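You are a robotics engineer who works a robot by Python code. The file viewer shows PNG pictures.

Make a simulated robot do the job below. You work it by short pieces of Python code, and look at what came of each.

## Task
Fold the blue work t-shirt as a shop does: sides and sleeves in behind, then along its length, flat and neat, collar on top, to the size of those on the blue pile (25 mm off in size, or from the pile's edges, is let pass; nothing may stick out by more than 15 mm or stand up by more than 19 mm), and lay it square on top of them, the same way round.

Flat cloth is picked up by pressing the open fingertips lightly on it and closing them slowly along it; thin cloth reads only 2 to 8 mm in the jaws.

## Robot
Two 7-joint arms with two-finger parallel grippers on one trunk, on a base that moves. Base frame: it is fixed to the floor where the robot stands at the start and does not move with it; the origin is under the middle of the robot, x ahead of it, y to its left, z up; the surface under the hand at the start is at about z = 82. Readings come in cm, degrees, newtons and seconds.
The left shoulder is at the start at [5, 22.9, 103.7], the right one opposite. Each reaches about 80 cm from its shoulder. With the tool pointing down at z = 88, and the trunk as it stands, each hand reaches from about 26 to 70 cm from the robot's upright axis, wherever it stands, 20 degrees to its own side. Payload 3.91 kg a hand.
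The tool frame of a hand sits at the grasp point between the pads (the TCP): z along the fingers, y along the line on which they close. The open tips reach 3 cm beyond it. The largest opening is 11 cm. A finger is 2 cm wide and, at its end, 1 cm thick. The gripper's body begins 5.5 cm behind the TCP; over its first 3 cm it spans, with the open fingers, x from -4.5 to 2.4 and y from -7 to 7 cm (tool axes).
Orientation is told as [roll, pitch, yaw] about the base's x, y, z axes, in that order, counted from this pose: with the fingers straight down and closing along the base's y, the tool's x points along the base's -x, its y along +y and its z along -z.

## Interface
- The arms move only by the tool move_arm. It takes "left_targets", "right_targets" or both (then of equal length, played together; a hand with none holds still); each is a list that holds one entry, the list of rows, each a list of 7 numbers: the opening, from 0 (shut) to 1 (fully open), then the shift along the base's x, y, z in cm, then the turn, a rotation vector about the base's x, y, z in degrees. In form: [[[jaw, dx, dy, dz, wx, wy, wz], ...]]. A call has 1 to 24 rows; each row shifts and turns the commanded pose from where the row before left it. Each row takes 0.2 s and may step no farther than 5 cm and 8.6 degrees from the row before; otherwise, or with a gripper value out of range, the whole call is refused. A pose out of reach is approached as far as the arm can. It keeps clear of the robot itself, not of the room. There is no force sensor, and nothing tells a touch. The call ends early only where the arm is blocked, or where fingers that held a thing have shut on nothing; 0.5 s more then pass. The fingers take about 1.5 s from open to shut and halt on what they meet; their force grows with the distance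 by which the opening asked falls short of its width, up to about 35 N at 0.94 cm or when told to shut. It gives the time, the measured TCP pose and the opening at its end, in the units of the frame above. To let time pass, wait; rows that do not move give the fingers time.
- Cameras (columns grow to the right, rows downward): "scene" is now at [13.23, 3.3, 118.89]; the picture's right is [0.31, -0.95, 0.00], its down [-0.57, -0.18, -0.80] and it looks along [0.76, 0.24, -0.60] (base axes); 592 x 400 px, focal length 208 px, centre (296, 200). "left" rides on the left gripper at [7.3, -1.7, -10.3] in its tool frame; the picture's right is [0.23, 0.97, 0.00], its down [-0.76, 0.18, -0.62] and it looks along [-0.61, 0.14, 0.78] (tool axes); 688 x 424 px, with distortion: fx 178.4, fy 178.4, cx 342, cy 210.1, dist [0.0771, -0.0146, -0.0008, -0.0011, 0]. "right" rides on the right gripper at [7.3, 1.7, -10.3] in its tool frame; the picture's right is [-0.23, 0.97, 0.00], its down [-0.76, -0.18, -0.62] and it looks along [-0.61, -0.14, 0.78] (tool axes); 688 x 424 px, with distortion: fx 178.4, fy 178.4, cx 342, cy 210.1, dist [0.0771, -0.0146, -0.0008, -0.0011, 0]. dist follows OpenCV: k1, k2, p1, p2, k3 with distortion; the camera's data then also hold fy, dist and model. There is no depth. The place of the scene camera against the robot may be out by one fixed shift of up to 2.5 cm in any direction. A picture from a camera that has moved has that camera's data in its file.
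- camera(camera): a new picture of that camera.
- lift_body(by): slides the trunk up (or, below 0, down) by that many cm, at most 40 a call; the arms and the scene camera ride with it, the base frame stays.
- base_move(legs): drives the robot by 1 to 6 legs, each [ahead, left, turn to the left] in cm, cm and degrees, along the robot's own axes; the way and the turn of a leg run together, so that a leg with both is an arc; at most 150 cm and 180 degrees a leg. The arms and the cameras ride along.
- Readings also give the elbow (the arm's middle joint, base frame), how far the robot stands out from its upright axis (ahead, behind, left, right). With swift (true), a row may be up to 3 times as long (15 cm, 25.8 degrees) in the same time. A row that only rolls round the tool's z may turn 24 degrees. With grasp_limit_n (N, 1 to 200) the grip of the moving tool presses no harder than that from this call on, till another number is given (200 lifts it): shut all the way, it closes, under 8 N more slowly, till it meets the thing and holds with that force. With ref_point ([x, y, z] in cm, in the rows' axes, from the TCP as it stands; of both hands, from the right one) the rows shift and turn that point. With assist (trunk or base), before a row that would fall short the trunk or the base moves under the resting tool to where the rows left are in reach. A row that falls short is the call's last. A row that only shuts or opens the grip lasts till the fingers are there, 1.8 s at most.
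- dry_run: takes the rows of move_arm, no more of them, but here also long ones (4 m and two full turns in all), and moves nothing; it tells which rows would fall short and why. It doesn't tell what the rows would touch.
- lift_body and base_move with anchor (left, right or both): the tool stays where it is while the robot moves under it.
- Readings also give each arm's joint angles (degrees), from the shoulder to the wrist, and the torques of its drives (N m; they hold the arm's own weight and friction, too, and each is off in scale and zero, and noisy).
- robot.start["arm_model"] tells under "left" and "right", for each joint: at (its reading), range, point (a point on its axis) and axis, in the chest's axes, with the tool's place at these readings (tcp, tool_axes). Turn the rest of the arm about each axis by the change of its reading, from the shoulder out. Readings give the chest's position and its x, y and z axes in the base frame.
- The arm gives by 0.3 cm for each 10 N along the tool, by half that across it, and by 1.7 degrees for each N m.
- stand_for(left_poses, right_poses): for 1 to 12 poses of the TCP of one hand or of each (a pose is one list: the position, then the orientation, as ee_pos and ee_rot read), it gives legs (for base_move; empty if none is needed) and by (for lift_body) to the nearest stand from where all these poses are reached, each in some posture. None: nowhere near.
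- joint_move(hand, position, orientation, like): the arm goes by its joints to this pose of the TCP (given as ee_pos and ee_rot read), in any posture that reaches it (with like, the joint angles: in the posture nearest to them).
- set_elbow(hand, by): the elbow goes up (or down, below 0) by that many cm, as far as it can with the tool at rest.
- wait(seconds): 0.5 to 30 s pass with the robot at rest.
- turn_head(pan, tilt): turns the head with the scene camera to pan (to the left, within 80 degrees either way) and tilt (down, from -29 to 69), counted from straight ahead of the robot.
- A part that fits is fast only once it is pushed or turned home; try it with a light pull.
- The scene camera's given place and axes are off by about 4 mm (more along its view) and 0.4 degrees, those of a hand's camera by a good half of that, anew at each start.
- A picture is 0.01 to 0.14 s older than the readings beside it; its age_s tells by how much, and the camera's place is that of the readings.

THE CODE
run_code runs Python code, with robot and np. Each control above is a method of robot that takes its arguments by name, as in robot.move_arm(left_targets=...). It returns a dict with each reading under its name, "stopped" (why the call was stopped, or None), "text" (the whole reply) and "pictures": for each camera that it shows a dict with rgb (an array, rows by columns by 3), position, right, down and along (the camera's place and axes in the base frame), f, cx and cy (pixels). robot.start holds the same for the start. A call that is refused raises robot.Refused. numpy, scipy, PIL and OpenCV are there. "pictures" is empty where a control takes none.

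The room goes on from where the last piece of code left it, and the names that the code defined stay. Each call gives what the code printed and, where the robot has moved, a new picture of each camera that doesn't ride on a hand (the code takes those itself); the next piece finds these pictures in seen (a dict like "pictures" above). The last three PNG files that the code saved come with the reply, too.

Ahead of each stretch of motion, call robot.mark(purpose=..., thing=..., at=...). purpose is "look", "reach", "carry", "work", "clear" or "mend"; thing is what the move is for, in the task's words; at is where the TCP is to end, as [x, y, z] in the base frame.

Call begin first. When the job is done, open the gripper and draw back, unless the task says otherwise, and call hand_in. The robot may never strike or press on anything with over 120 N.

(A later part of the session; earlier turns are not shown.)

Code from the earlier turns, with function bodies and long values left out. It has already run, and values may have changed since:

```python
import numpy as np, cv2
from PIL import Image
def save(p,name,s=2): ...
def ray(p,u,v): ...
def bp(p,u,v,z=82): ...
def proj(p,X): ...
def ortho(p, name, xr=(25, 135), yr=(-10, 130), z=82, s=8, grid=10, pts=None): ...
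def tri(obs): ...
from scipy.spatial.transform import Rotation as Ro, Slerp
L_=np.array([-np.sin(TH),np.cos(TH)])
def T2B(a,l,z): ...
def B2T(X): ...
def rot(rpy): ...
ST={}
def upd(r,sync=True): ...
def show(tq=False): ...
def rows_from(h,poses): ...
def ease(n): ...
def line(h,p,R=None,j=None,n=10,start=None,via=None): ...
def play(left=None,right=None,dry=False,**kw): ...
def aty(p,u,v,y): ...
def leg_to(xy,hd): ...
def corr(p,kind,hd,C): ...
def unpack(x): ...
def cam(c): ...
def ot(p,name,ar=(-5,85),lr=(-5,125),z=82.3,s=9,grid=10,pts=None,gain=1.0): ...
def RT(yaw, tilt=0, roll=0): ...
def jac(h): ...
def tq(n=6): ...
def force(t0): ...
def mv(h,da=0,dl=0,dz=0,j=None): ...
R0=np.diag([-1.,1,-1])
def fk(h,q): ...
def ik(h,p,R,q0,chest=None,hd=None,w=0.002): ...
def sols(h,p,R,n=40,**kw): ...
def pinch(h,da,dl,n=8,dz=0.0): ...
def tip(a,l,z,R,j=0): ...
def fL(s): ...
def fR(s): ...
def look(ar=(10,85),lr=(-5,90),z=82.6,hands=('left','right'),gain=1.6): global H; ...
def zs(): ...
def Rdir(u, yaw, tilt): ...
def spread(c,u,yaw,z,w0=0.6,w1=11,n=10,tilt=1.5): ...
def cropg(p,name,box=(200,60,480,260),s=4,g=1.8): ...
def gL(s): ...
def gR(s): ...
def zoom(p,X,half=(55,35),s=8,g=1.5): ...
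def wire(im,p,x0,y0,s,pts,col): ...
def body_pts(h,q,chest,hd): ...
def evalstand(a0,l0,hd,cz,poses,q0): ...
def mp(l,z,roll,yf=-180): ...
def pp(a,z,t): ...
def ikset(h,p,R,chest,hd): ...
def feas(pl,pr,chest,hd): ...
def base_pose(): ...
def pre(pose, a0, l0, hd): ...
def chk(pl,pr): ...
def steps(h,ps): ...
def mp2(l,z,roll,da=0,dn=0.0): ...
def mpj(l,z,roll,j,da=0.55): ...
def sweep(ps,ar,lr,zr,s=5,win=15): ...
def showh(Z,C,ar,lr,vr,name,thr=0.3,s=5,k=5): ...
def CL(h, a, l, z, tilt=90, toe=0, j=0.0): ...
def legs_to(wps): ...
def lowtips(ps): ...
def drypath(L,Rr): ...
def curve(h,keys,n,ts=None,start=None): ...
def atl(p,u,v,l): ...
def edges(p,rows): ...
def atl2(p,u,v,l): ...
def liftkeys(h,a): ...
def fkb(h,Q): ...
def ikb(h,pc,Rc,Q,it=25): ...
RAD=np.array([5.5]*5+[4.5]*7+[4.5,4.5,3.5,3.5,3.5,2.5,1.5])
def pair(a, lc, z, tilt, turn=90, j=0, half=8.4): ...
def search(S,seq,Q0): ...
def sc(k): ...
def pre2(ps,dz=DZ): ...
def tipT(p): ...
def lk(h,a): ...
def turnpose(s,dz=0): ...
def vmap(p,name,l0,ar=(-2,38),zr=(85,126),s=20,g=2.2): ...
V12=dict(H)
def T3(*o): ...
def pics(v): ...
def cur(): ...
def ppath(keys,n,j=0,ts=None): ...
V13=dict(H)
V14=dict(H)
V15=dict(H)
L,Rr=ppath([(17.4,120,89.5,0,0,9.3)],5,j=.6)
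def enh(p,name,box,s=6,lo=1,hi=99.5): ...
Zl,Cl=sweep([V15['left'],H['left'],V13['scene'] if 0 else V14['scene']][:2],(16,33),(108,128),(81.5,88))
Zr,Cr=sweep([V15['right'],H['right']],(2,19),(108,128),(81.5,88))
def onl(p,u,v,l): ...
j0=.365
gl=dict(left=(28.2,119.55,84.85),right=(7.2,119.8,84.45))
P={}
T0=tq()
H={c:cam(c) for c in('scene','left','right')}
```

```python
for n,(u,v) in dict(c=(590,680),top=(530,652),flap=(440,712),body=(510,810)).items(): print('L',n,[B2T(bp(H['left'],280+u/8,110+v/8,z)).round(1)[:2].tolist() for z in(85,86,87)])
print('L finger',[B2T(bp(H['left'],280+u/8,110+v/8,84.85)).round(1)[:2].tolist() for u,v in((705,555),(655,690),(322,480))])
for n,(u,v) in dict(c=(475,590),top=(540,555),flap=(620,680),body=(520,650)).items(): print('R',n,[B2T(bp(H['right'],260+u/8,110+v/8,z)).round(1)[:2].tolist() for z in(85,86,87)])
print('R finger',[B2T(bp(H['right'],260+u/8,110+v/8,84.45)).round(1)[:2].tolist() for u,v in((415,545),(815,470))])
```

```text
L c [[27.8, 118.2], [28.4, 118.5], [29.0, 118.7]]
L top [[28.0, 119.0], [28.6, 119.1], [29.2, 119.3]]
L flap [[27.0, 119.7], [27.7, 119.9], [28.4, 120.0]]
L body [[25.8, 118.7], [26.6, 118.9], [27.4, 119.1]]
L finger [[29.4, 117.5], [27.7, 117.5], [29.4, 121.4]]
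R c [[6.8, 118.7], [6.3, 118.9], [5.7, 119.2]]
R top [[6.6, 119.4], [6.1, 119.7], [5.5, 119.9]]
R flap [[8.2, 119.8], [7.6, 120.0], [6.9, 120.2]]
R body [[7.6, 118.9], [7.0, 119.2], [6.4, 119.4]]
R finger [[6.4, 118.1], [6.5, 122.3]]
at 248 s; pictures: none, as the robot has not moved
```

```python
P={}
for h,(a,l,z) in gl.items():
    P[h]=[CL(h,a,l+1.1*s,z+0.2*s,0,0,j0*(1-s)) for s in(.12,.28,.46,.64,.82,1,1,1)]
r=play(P['left'],P['right']); show()
H={c:cam(c) for c in('scene','left','right')}
if min(ST['left_width'],ST['right_width'])>0.2:
    for h,(a,l,z) in gl.items(): P[h]=curve(h,[CL(h,a+(.2 if h=='left' else -.2),l+1.4,88,2),CL(h,a+(.5 if h=='left' else -.5),120,92,6)],7)
    r=play(P['left'],P['right']); show()
H={c:cam(c) for c in('scene','left','right')}
enh(H['left'],'left.png',(270,90,450,240),7); enh(H['right'],'right.png',(240,90,420,240),7); cropg(H['scene'],'s.png',(250,150,410,290),7,1.8)
```

```text
left T [ 28.29 120.62  88.04] cmd [ 28.2  120.65  88.05] rot [-0.1, -0.1, -176.5] w 0.27 q [49.9, 17.7, -67.6, 82.4, 51.6, -91.5, -33.6] elb [86.4, 138.19, 107.51] 
right T [  7.27 121.02  87.7 ] cmd [  7.2  120.9   87.65] rot [-0.1, -0.1, 3.6] w 0.43 q [59.5, 33.3, -82.9, 89.6, 64.6, -79.8, -33.2] elb [17.71, 134.11, 112.81] 
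t 249.5 base [54.11, 165.13, -86.7] chest [54.16, 164.8, 126.28] out [52.0, 30.0, 38.0, 45.0] stopped None
left T [ 28.76 120.32  94.94] cmd [ 28.7  120.31  94.98] rot [5.9, 0.1, -176.4] w 0.27 q [53.7, 21.0, -65.1, 93.8, 51.2, -97.9, -28.7] elb [88.2, 137.39, 109.41] 
right T [  6.74 120.37  94.98] cmd [  6.7  120.31  94.98] rot [-5.9, 0.0, 3.5] w 0.43 q [64.6, 37.8, -79.5, 100.1, 64.3, -85.2, -28.9] elb [15.59, 134.0, 115.61] 
t 251.3 base [54.11, 165.13, -86.7] chest [54.16, 164.79, 126.27] out [52.0, 30.0, 39.0, 47.0] stopped None
at 251 s; pictures: scene, left.png, right.png, s.png
```

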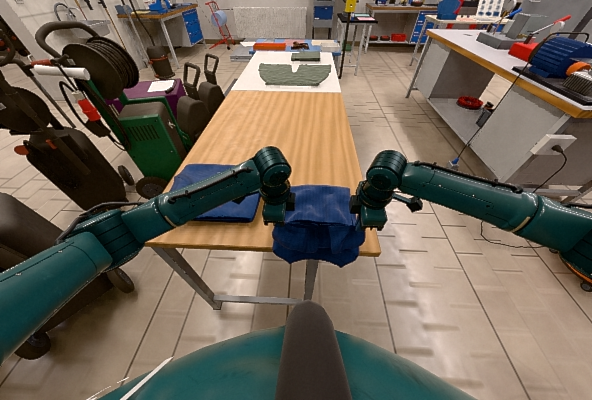

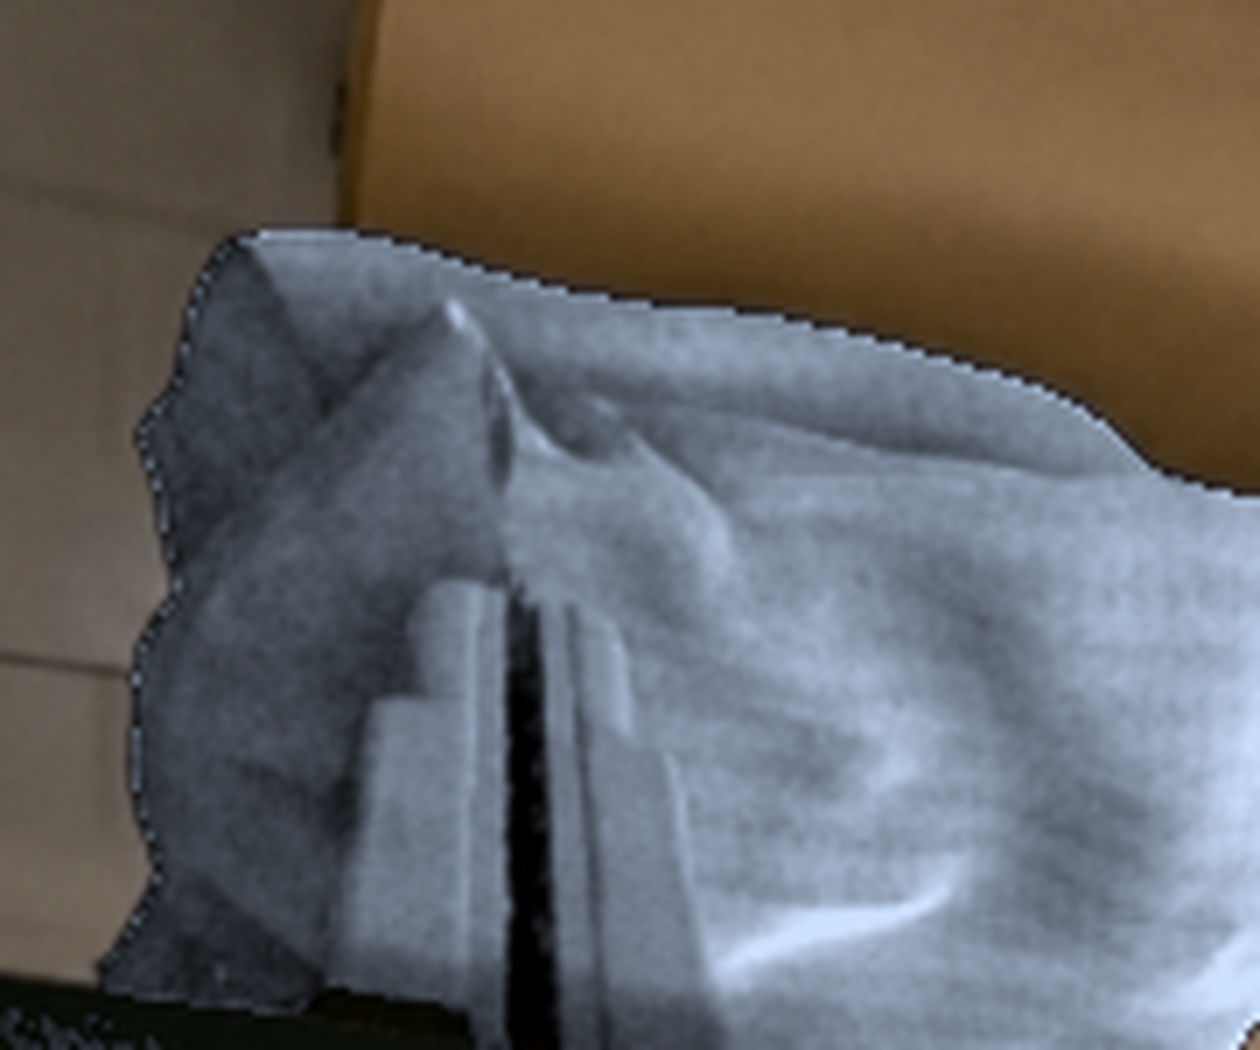

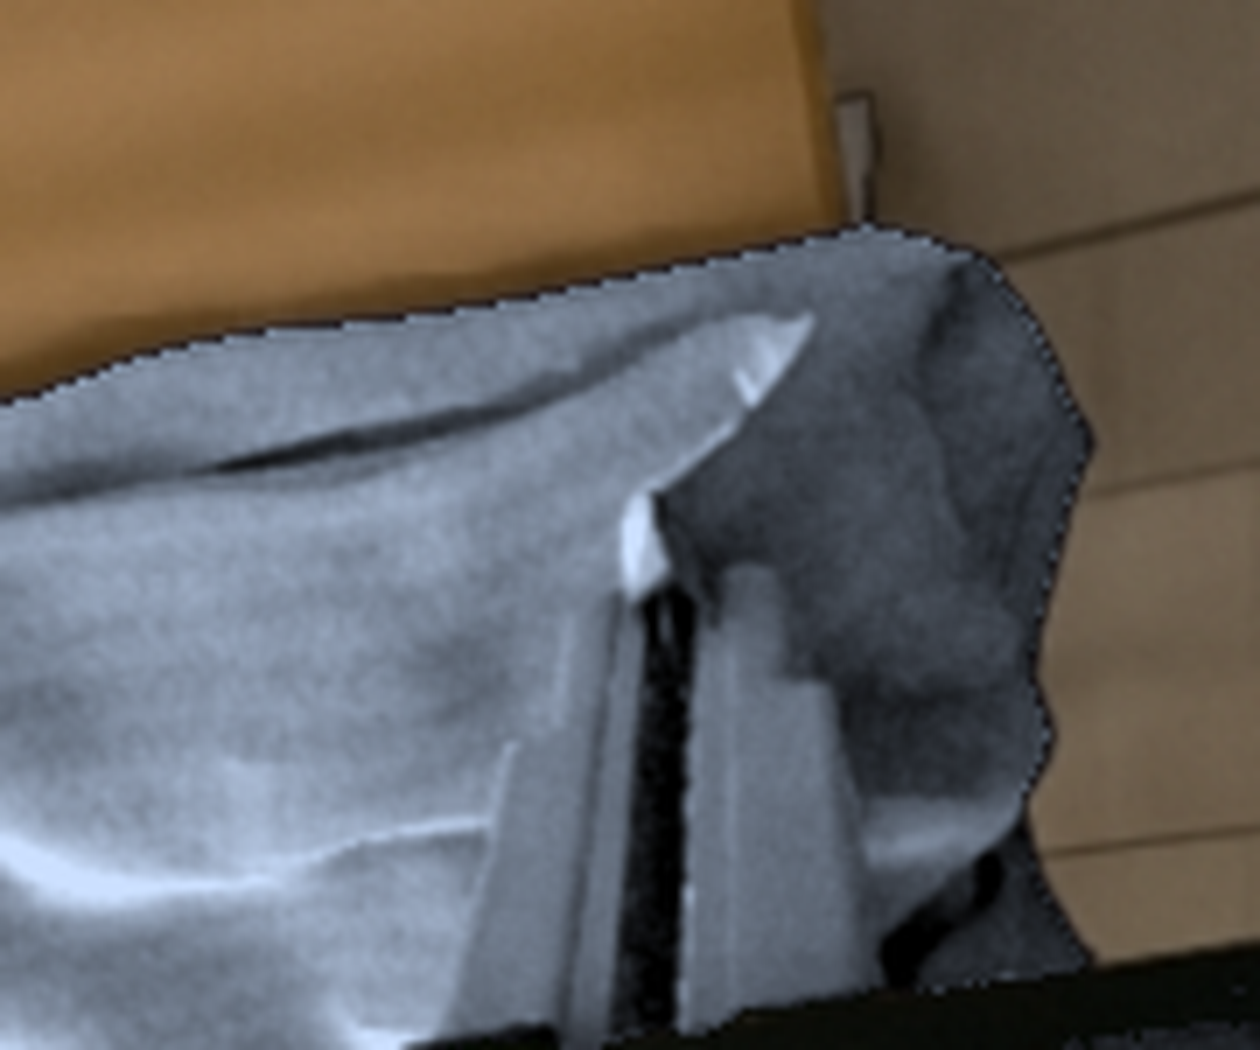

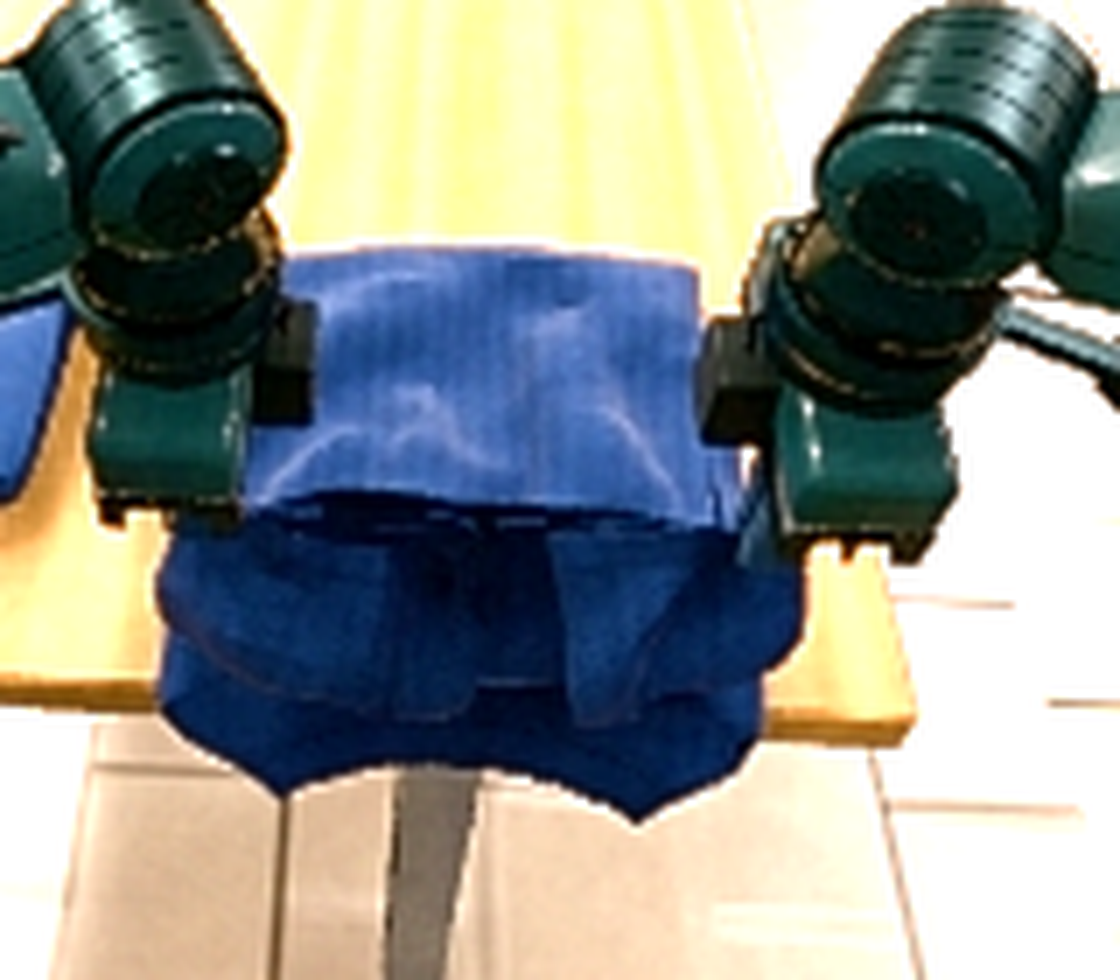

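```python
robot.mark(purpose='mend',thing='blue work t-shirt (lengthwise fold)',at=[float(x) for x in CL('left',28.8,123.5,85,70)[0]])
keys=[(17.7,114,101,-16,0,11.1),(17.7,105,110.5,-28,0,11.15),(17.6,98,115.5,-38,0,11.2),(17.6,92.5,113,-45,0,11.2)]
L,Rr=ppath(keys,22,ts=[0,.28,.58,.8,1]); print(steps('left',L),drypath(L,Rr))
r=play(L,Rr); show()
H={c:cam(c) for c in('scene','left','right')}; V17=dict(H)
cropg(H['left'],'left.png',(60,0,460,260),3,1.8); cropg(H['right'],'right.png',(230,0,630,260),3,1.8); cropg(H['scene'],'s.png',(240,80,410,290),6,2.0)
```

```text
(np.float64(2.43), np.float64(2.58)) every row is in reach
left T [ 28.84  94.66 115.12] cmd [ 28.8   94.62 115.12] rot [45.2, 0.2, -176.4] w 0.27 q [80.0, 6.7, -62.3, 53.6, 35.7, -70.3, -47.4] elb [81.1, 130.69, 121.78] 
right T [  6.4   94.69 115.16] cmd [  6.4   94.62 115.12] rot [-45.1, -0.1, 3.4] w 0.43 q [84.3, 21.5, -73.8, 61.9, 49.3, -64.9, -47.0] elb [23.79, 128.4, 123.8] 
t 256.3 base [54.11, 165.13, -86.7] chest [54.16, 164.8, 126.2] out [75.0, 30.0, 32.0, 40.0] stopped None
at 256 s; pictures: scene, left.png, right.png, s.png
```

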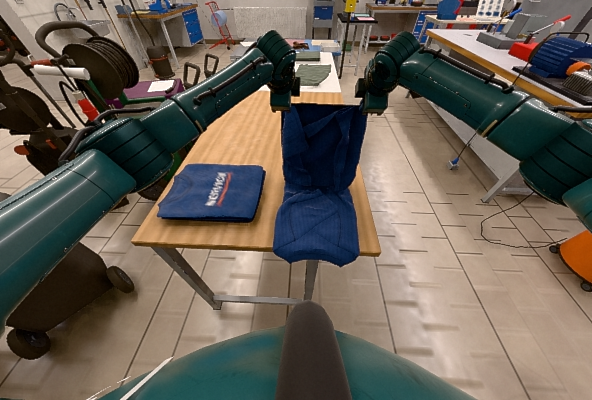

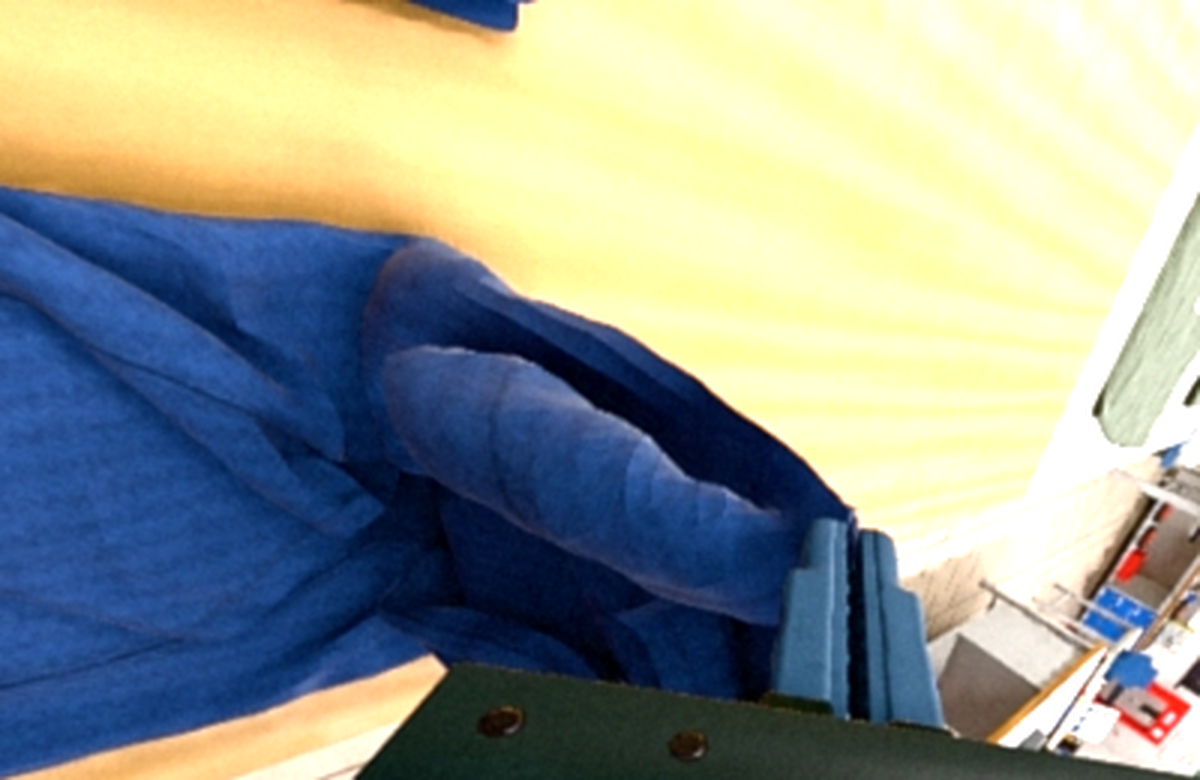

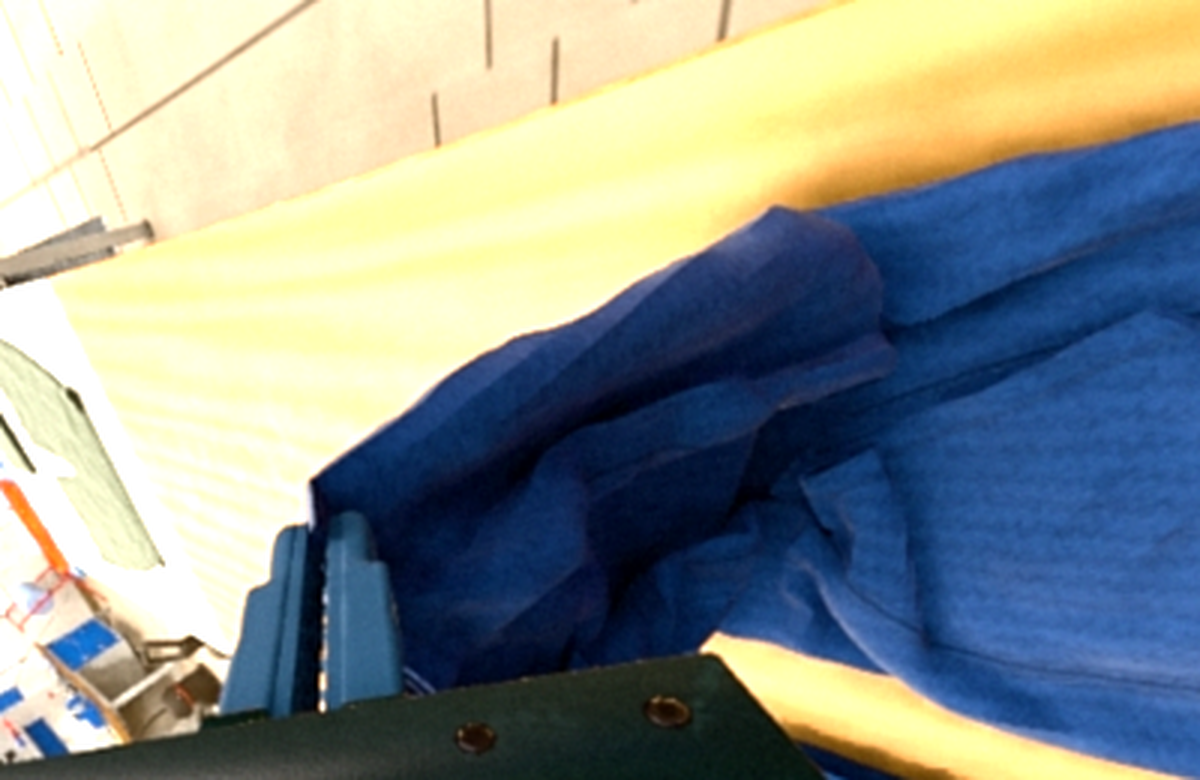

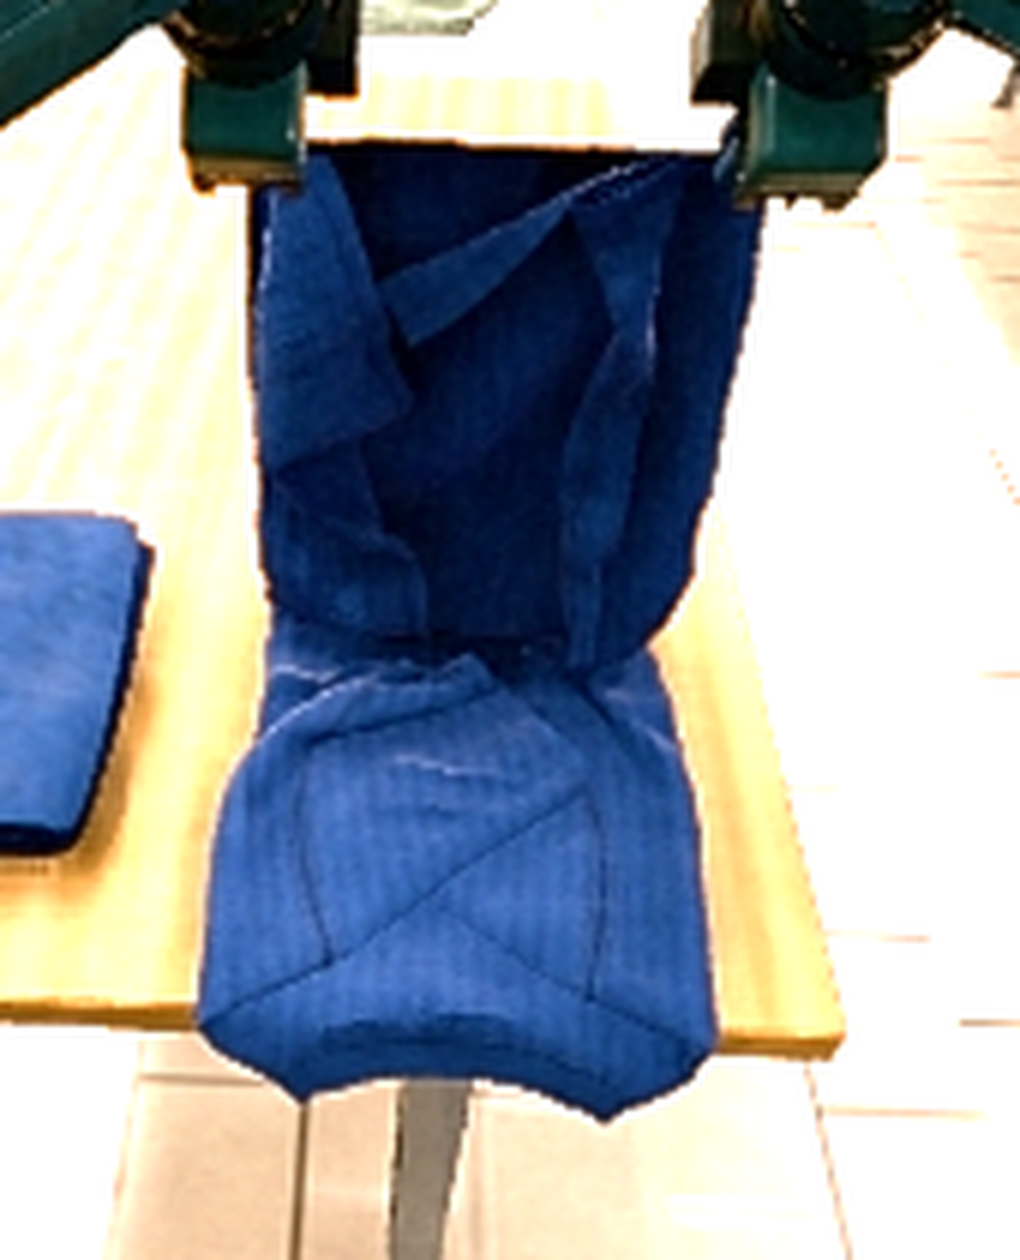

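```python
enh(H['scene'],'s.png',(265,90,385,275),6)
print('drum',[B2T(bp(V12['left'],u/2,v/2,0)).round() for u,v in((553,195),(553,255))],'bench',[B2T(bp(V12['left'],u/2,v/2,0)).round() for u,v in((580,348),(515,305),(420,275),(425,290))])
Qn={h:np.array(ST[h+'_joint angles'],float) for h in('left','right')}
def hp(l,z,p): return pair(17.6,l,z,-p,0,0,11.2)
S=np.array([[a,l,hd,z] for a in(-18,-21,-24,-28) for l in range(84,124,4) for hd in(-50,-40,-30,-20,-10) for z in(112,119,126)],float)
def search2(S,seq,Q0,walk=4):   # walk the base from here to S with the hands on seq[0], then play seq
    x=B2T(base_pose()[0]); s0=np.array([x[0],x[1],ST['robot x, y, heading'][2]-3.4,126.]); Q={h:np.tile(Q0[h],(len(S),1)) for h in Q0}
    for f in np.linspace(0,1,walk+1)[1:]:
        Sf=s0+(S-s0)*f; Sf[:,0]-=18*np.sin(np.pi*f); ch=np.array([T2B(a,l,z) for a,l,hd,z in Sf]); Bi=Ro.from_euler('z',-(Sf[:,2:3]+3.4),degrees=True)
        for h,(p,R,_) in zip(('left','right'),seq[0]): Q[h]=ikb(h,Bi.apply(p-ch),(Bi*R).as_matrix()@R0,Q[h])[0]
    out=[]
    for ps in seq:
        E=[];Mg=[];P=[]
        for h,(p,R,_) in zip(('left','right'),ps):
            Q[h],e,m,pts=ikb(h,Bi.apply(p-ch),(Bi*R).as_matrix()@R0,Q[h]); E.append(e); Mg.append(m); P.append(pts)
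        d=(np.linalg.norm(P[0][:,:,None]-P[1][:,None],axis=3)-RAD[:,None]-RAD[None]).min((1,2))
        body=np.min([(np.hypot(p[:,7:,0],p[:,7:,1])-RAD[7:]).min(1)-18 for p in P],0)
        out.append(dict(e=np.maximum(*E),m=np.minimum(Mg[0].min(1),Mg[1].min(1)),d=np.minimum(d,body),Q={h:Q[h].copy() for h in Q}))
    return out
for p0 in(0,15,30):
  for p1 in(0,30,50):
    o=search2(S,[hp(92.5,113,p0),hp(81,103,(2*p0+p1)/3),hp(70,93,(p0+2*p1)/3),hp(59.5,84,p1)],Qn); s=np.min([sc(k) for k in o],0)
    print(p0,p1,[(S[i].astype(int).tolist(),round(float(s[i]),1)) for i in np.argsort(-s)[:4]])
```

```text
drum [array([-163.,   96.,    0.]), array([-166.,   66.,    0.])] bench [array([-141.,   19.,    0.]), array([-216.,   19.,    0.]), array([-388.,  -15.,    0.]), array([-385.,  -28.,    0.])]
0 0 [([-24, 84, -20, 112], 5.2), ([-24, 100, -50, 112], 5.0), ([-24, 88, -30, 112], 3.8), ([-24, 88, -30, 119], 3.4)]
0 30 [([-24, 108, -50, 119], 14.9), ([-24, 108, -50, 112], 13.9), ([-18, 112, -50, 119], 13.3), ([-28, 96, -30, 112], 12.9)]
0 50 [([-21, 112, -50, 119], 16.5), ([-28, 92, -20, 119], 16.0), ([-28, 92, -20, 112], 15.3), ([-28, 104, -40, 119], 14.9)]
15 0 [([-24, 96, -40, 112], -0.5), ([-21, 100, -50, 119], -0.6), ([-18, 96, -50, 119], -1.3), ([-21, 92, -30, 119], -1.4)]
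15 30 [([-21, 112, -50, 112], 11.8), ([-24, 104, -40, 119], 9.3), ([-24, 104, -40, 112], 8.1), ([-24, 108, -50, 119], 8.0)]
15 50 [([-21, 116, -50, 112], 16.9), ([-18, 116, -50, 119], 14.0), ([-18, 116, -50, 112], 14.0), ([-24, 112, -50, 119], 13.1)]
30 0 [([-18, 100, -50, 112], -0.8), ([-18, 96, -40, 112], -1.9), ([-21, 104, -50, 119], -2.6), ([-18, 104, -50, 126], -2.9)]
30 30 [([-24, 104, -40, 119], 2.2), ([-21, 108, -50, 119], 2.1), ([-21, 112, -50, 112], 1.6), ([-18, 112, -50, 119], 1.3)]
30 50 [([-24, 108, -40, 119], 8.2), ([-18, 116, -50, 119], 7.8), ([-21, 112, -50, 119], 7.4), ([-21, 116, -50, 112], 7.4)]
at 256 s; pictures: s.png
```

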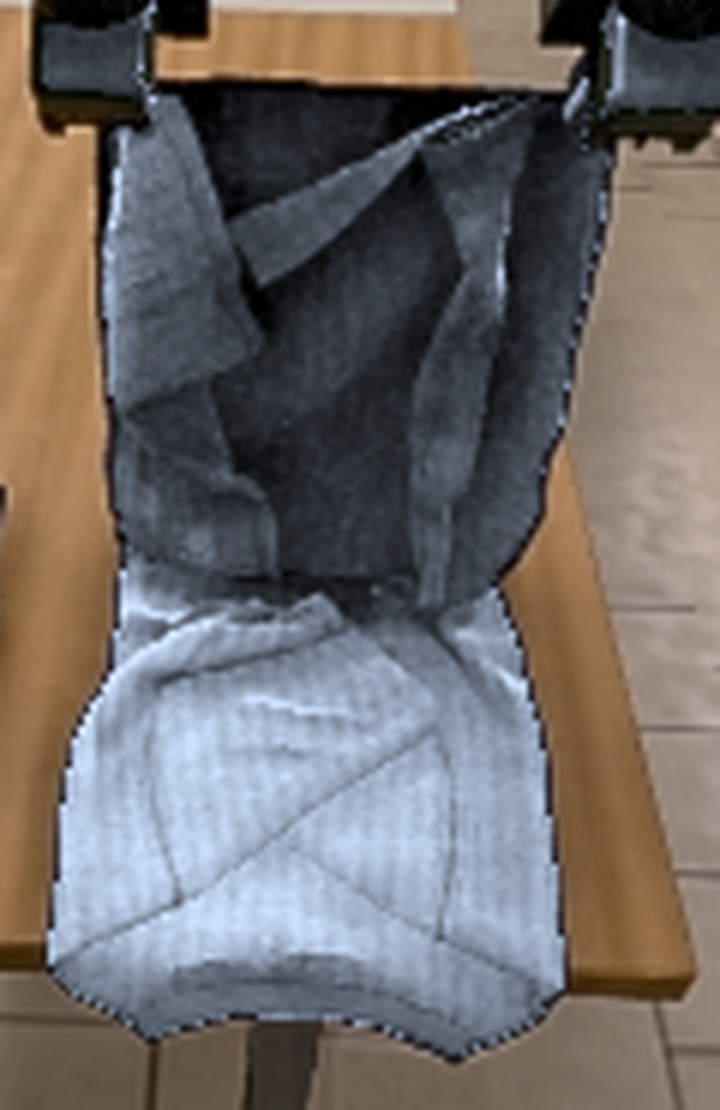

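```python
def HP(h,a,l,z,pitch=0,ta=0,yaw=0,j=0):  # as CL, plus lean of the fingers toward +a and a yaw
    Z=rot([0,0,3.4]); R=Z*rot([0,-ta,0])*Z.inv()*rot([0,0,yaw])*CL(h,0,0,0,pitch)[1]; return tip(a,l,z,R,j)
S=np.array([[a,l,hd,z] for a in(-18,-20,-22,-24,-27) for l in range(76,108,3) for hd in(-50,-40,-30,-20,-10) for z in(108,113,119,126)],float)
for p0,p1,ta in((0,0,35),(0,20,35),(-10,20,35),(0,20,45)):
    rh=HP('right',6.4,59.5,83.5,p1)
    seq=[hp(92.5,113,p0),hp(81,103,p1/3),hp(70,93,2*p1/3),hp(59.5,84,p1),[HP('left',21,68,82.5),rh],[HP('left',32,60,92,10,20),rh],[HP('left',42,58.5,84,10,ta),rh],[HP('left',31,58.5,94,10,10),rh],[HP('left',19.5,58.5,84,10,0),rh],[HP('left',28.8,60,82.5,0,0),rh]]
    o=search2(S,seq,Qn); s=np.min([sc(k) for k in o],0)
    print(p0,p1,ta)
    for i in np.argsort(-s)[:4]: print('  ',S[i].astype(int).tolist(),round(float(s[i]),1),[round(float(sc(k)[i])) for k in o])
```

```text
0 0 35
   [-24, 94, -40, 113] 5.2 [5, 15, 22, 20, 14, 20, 19, 28, 10, 22]
   [-24, 100, -50, 113] 5.1 [5, 19, 21, 14, 14, 20, 20, 32, 10, 19]
   [-24, 94, -40, 119] 4.7 [5, 15, 32, 12, 14, 27, 21, 29, 10, 13]
   [-22, 100, -50, 113] 4.3 [4, 19, 21, 24, 14, 20, 20, 32, 10, 28]
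0 20 35
   [-24, 91, -30, 108] 5.4 [5, 10, 21, 20, 14, 20, 14, 19, 10, 7]
   [-24, 94, -40, 113] 5.2 [5, 13, 23, 20, 14, 20, 19, 20, 10, 20]
   [-24, 100, -50, 113] 5.1 [5, 16, 21, 22, 14, 20, 20, 22, 10, 19]
   [-24, 85, -20, 108] 4.9 [5, 6, 13, 19, 14, 18, 11, 16, 10, 7]
-10 20 35
   [-24, 76, -10, 119] 6.4 [6, 8, 6, 13, 13, 13, 9, 13, 10, 8]
   [-24, 76, -10, 113] 6.3 [6, 8, 6, 13, 13, 13, 12, 13, 9, 11]
   [-27, 82, -20, 113] 6.3 [6, 14, 17, 20, 14, 20, 12, 20, 9, 8]
   [-24, 88, -30, 119] 6.2 [6, 8, 17, 19, 14, 20, 17, 20, 10, 15]
0 20 45
   [-24, 91, -30, 108] 5.4 [5, 10, 21, 20, 14, 20, 16, 20, 10, 8]
   [-24, 94, -40, 113] 5.2 [5, 13, 23, 20, 14, 20, 19, 20, 10, 20]
   [-24, 100, -50, 113] 5.1 [5, 16, 21, 22, 14, 20, 19, 22, 10, 19]
   [-24, 85, -20, 108] 4.9 [5, 6, 13, 19, 14, 18, 13, 17, 10, 7]
at 256 s; pictures: none, as the robot has not moved
```

```python
def rel(ps,a,l,hd,cz):
    dz=cz-ST['chest position'][2]; return [(lambda q:(q[0]-[0,0,dz],q[1],q[2]))(pre(p,a,l,hd)) for p in ps]
def dseq(seq): return drypath([s[0] for s in seq],[s[1] for s in seq])
u=hp(92.5,113,45); u0=hp(88,109,0); rh=HP('right',6.4,59.5,83.5,10)
for cz in(126,118):
    B=(-24,96,-42,cz)
    seq=[rel(u,5,158,-75,126),rel(u,-12,147,-62,126),rel(u,-19,134,-53,126),rel(u,-24,119,-45,126),rel(hp(90.5,111,22),-24,119,-45,126),rel(u0,-24,119,-45,126),rel(u0,-24,119,-45,cz),rel(u0,-24,107,-43,cz),rel(u0,*B)]
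    seq+=[rel(p,*B) for p in[hp(79,101,3),hp(70,93,6),hp(59.5,84,10),[HP('left',21,68,82.5),rh],[HP('left',32,60,92,10,20),rh],[HP('left',42,58.5,84,10,35),rh],[HP('left',31,58.5,94,10,10),rh],[HP('left',19.5,58.5,84,10,0),rh],[HP('left',28.8,60,82.5,0,0),rh]]]
    x=B2T(base_pose()[0]); o=search(np.array([[x[0],x[1],ST['robot x, y, heading'][2]-3.4,126.2]]),seq,Qn); print(cz,[(round(float(k['e'][0]),1),int(k['m'][0]),int(k['d'][0])) for k in o])
    print(dseq(seq[:12])[:600]); print(dseq(seq[3:4]+seq[5:6]+seq[8:])[:600])
```

```text
126 [(0.0, 26, 13), (0.0, 11, 13), (0.0, 12, 13), (0.0, 9, 13), (0.0, 24, 13), (0.0, 14, 13), (0.0, 17, 13), (0.0, 17, 13), (0.0, 11, 12), (0.0, 21, 13), (0.0, 28, 13), (0.0, 16, 10), (0.0, 21, 5), (0.0, 21, 10), (3.0, 14, 10), (0.0, 21, 13), (0.0, 21, 4), (2.4, 4, 8)]
every row is in reach
left hand would fall short: row 9, 12 (row 9: the arm is stretched; short by 3.2 cm and 4.0 degrees; the last pose is in reach with the trunk moved by -10.0 cm; with assist the robot looks for a place from which the rows are in reach)
118 [(0.0, 26, 13), (0.0, 11, 13), (0.0, 12, 13), (0.0, 9, 13), (0.0, 24, 13), (0.0, 14, 13), (0.0, 12, 12), (0.0, 15, 13), (0.0, 12, 11), (0.0, 22, 13), (0.0, 30, 13), (0.0, 25, 12), (0.0, 24, 5), (0.0, 24, 10), (0.0, 17, 10), (0.0, 24, 13), (0.0, 24, 4), (0.4, 10, 8)]
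every row is in reach
every row is in reach
at 257 s; pictures: scene
```

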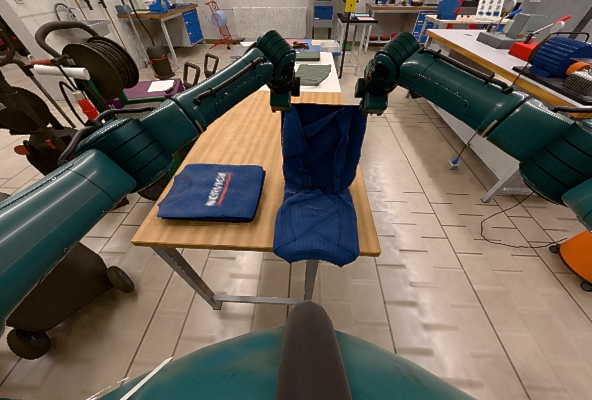

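```python
robot.mark(purpose='mend',thing='blue work t-shirt (slumped left flap)',at=[float(x) for x in HP('left',28.8,59.5,84,10)[0]])
lg=legs_to([(-12,147,-62),(-24,118,-45)]); print(lg)
r=robot.base_move(legs=lg,anchor='both'); upd(r); show(); print(B2T(base_pose()[0]).round(1),cur().round(1))
H={c:cam(c) for c in('scene','left','right')}
cropg(H['left'],'left.png',(60,0,460,260),3,1.8); cropg(H['right'],'right.png',(230,0,630,260),3,1.8); save(H['scene'],'s.png')
```

```text
[[11.708948171681447, -38.05832022461628, 28.099999999999994], [16.233455988142484, -26.995054834235493, 17.0]]
left T [ 29.25  94.98 115.07] cmd [ 29.25  94.98 115.07] rot [45.1, 0.2, -176.5] w 0.27 q [60.9, 56.4, -48.1, 106.2, 80.9, -65.2, -92.7] elb [60.11, 134.7, 118.4] 
right T [  6.88  94.92 115.08] cmd [  6.88  94.92 115.08] rot [-45.2, 0.0, 3.6] w 0.43 q [107.0, -12.2, -98.3, 95.1, 81.8, -115.7, 55.9] elb [27.41, 80.3, 134.61] 
t 272.2 base [12.09, 113.46, -41.8] chest [11.92, 113.48, 126.16] out [56.0, 30.0, 55.0, 30.0] stopped None
[-23.2 118.2   0. ] [ 18.1  92.8 113.  -45.1   0.2  11.2]
at 272 s; pictures: scene, left.png, right.png, s.png
```

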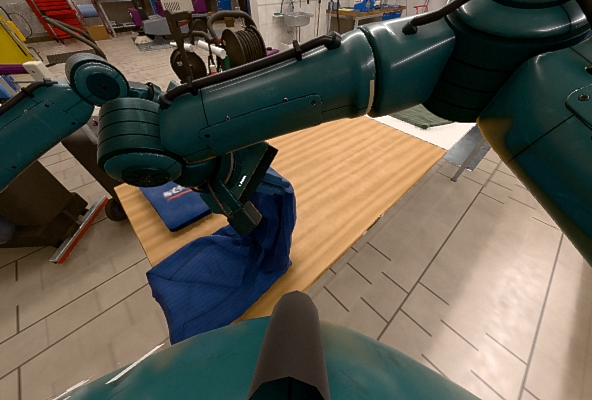

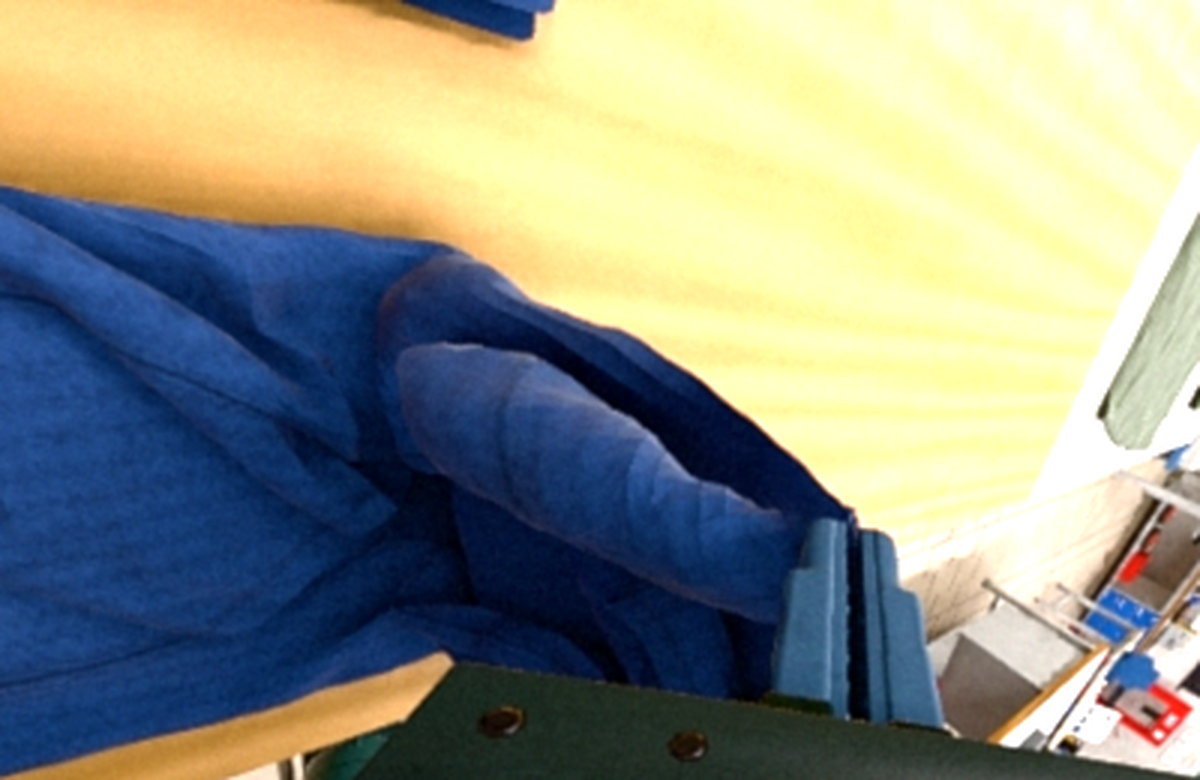

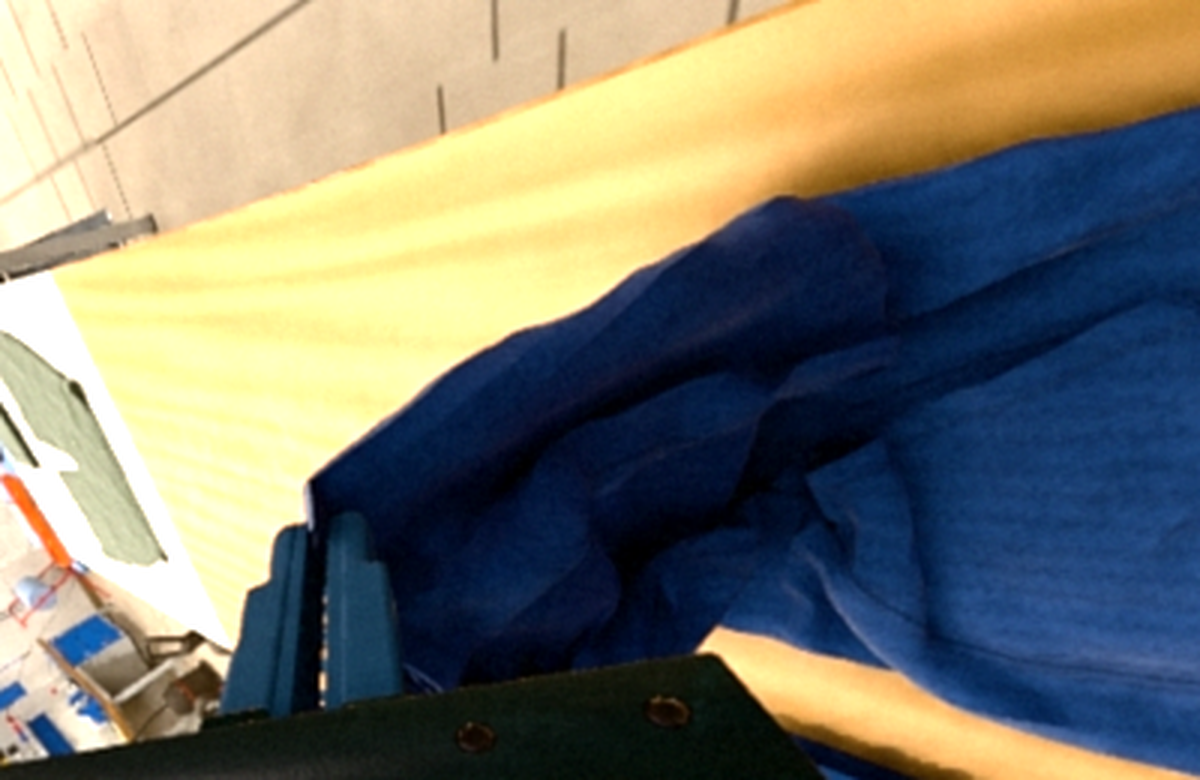

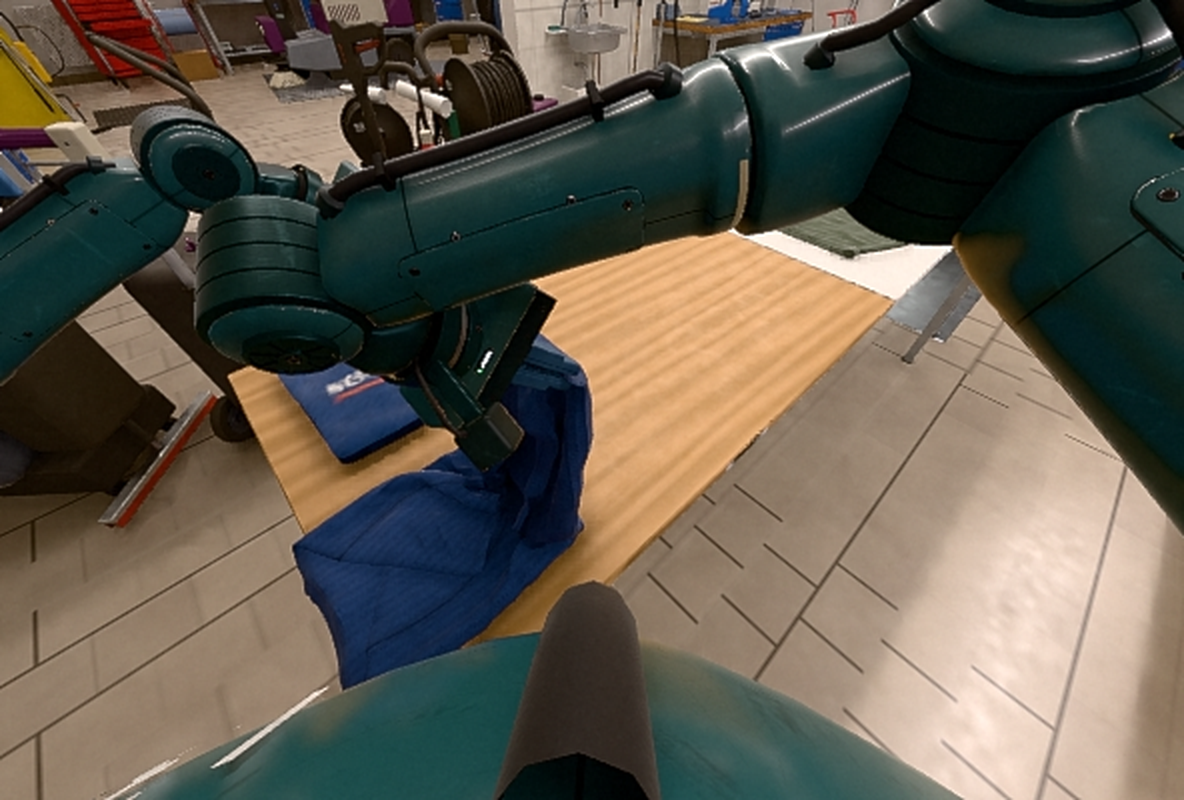

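```python
L,Rr=ppath([(17.9,87.5,108.5,0,0,11.2)],9); txt=drypath(L,Rr); print(steps('left',L),txt)
assert 'every row' in txt
r=play(L,Rr); show()
r=robot.lift_body(by=-9,anchor='both'); upd(r); show()
if not r['stopped']:
    r=robot.base_move(legs=legs_to([(-23.5,95,-41)]),anchor='both'); upd(r); show()
print(B2T(base_pose()[0]).round(1),cur().round(1))
H={c:cam(c) for c in('scene','left','right')}
ims=[ot(H[c],None,ar=(-5,50),lr=(70,130),z=82.5,s=10,grid=5,gain=1.5) for c in('left','right')]
Image.fromarray(np.hstack(ims)).save('a.png')
```

```text
(np.float64(1.15), np.float64(6.25)) every row is in reach
left T [ 29.1   87.43 111.52] cmd [ 29.1  87.5 111.5] rot [0.2, 0.1, -176.5] w 0.27 q [83.8, 20.6, -68.2, 61.6, 75.1, -104.0, -96.7] elb [59.11, 114.29, 123.6] 
right T [  6.7   87.45 111.52] cmd [  6.7  87.5 111.5] rot [0.0, -0.2, 3.5] w 0.41 q [99.2, 15.6, -93.1, 94.2, 98.7, -88.6, 32.9] elb [18.39, 68.31, 130.89] 
t 274.8 base [12.09, 113.45, -41.8] chest [11.91, 113.44, 126.13] out [65.0, 30.0, 39.0, 35.0] stopped None
left T [ 29.09  87.51 111.52] cmd [ 29.09  87.51 111.52] rot [-0.1, 0.0, -176.6] w 0.27 q [93.0, 17.5, -66.1, 55.3, 77.6, -112.0, -98.8] elb [58.28, 112.81, 119.69] 
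right T [  6.67  87.48 111.52] cmd [  6.67  87.48 111.52] rot [-0.2, -0.2, 3.5] w 0.41 q [107.0, 14.6, -87.2, 89.6, 106.3, -97.0, 31.0] elb [18.2, 69.3, 126.28] 
t 276.8 base [12.09, 113.45, -41.8] chest [11.93, 113.49, 117.31] out [65.0, 30.0, 38.0, 34.0] stopped None
left T [ 29.59  88.27 111.44] cmd [ 29.59  88.27 111.44] rot [-0.1, 0.2, -176.1] w 0.27 q [87.2, 54.2, -62.1, 100.1, 92.8, -115.6, -92.6] elb [61.59, 113.31, 117.42] 
right T [  7.17  88.19 111.47] cmd [  7.17  88.19 111.47] rot [0.0, -0.1, 3.6] w 0.41 q [112.0, -10.3, -83.7, 91.4, 111.5, -91.4, 62.0] elb [30.12, 58.69, 128.89] 
t 281.8 base [13.47, 90.83, -37.6] chest [13.45, 90.98, 117.43] out [52.0, 30.0, 54.0, 30.0] stopped None
[-23.2  95.6   0. ] [1.840e+01 8.820e+01 1.085e+02 1.000e-01 2.000e-01 1.120e+01]
at 282 s; pictures: scene, a.png
```

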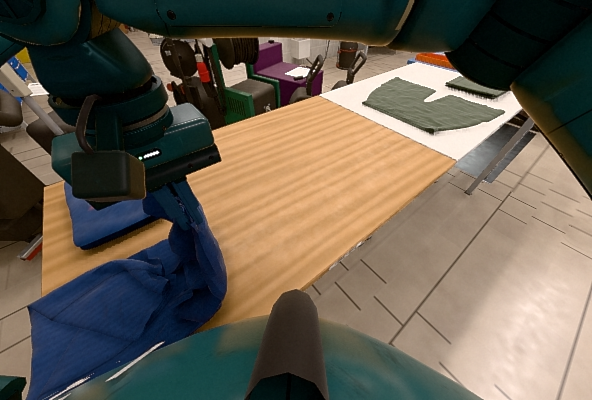

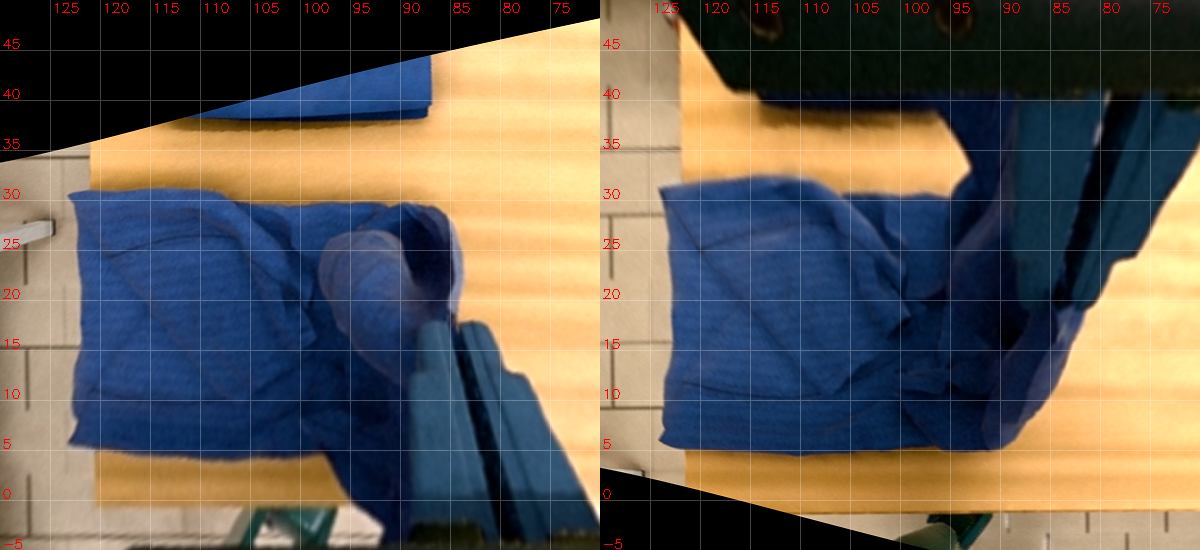

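```python
for pe in(-15,-8,0,8):
    L,Rr=ppath([(18,77.5,100,-pe*.3,0,11.2),(17.8,67.5,91,-pe*.7,0,11.2),(17.7,60.5,84.0,-pe,0,11.2)],18); txt=drypath(L,Rr); print(pe,steps('left',L),txt[:200])
    if 'every row' in txt: break
r=play(L,Rr); show()
H={c:cam(c) for c in('scene','left','right')}; V18=dict(H)
ims=[ot(H[c],None,ar=(-3,42),lr=(52,105),z=82.8,s=14,grid=5,gain=1.7) for c in('scene','left')]
Image.fromarray(np.hstack(ims)).save('a.png')
enh(H['left'],'left.png',(30,20,400,250),4); enh(H['right'],'right.png',(300,20,670,250),4)
```

```text
-15 (np.float64(2.99), np.float64(1.32)) left hand would fall short: row 15, 16, 17, 18 (row 15: the arm is stretched; short by 1.6 cm and 1.0 degrees; no clear posture reaches the last pose from here; it does with the base 10.0 cm ahead and
-8 (np.float64(2.96), np.float64(0.71)) left hand would fall short: row 16, 17, 18 (row 16: the arm is stretched; short by 0.7 cm and 0.0 degrees; no clear posture reaches the last pose from here; it does with the base 10.0 cm ahead and 0.0
0 (np.float64(2.93), np.float64(0.37)) every row is in reach
left T [28.92 60.57 87.03] cmd [28.9 60.5 87. ] rot [0.0, -0.1, -176.4] w 0.27 q [77.6, -3.2, -83.7, 23.3, 78.8, -81.5, -112.2] elb [53.0, 84.78, 110.91] 
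right T [ 6.47 60.5  87.09] cmd [ 6.5 60.5 87. ] rot [0.0, -0.3, 3.5] w 0.41 q [87.3, 23.5, -106.9, 93.2, 86.3, -72.0, 29.7] elb [20.1, 43.59, 115.31] 
t 286.2 base [13.47, 90.83, -37.6] chest [13.43, 91.0, 117.28] out [69.0, 30.0, 30.0, 40.0] stopped None
at 286 s; pictures: scene, a.png, left.png, right.png
```

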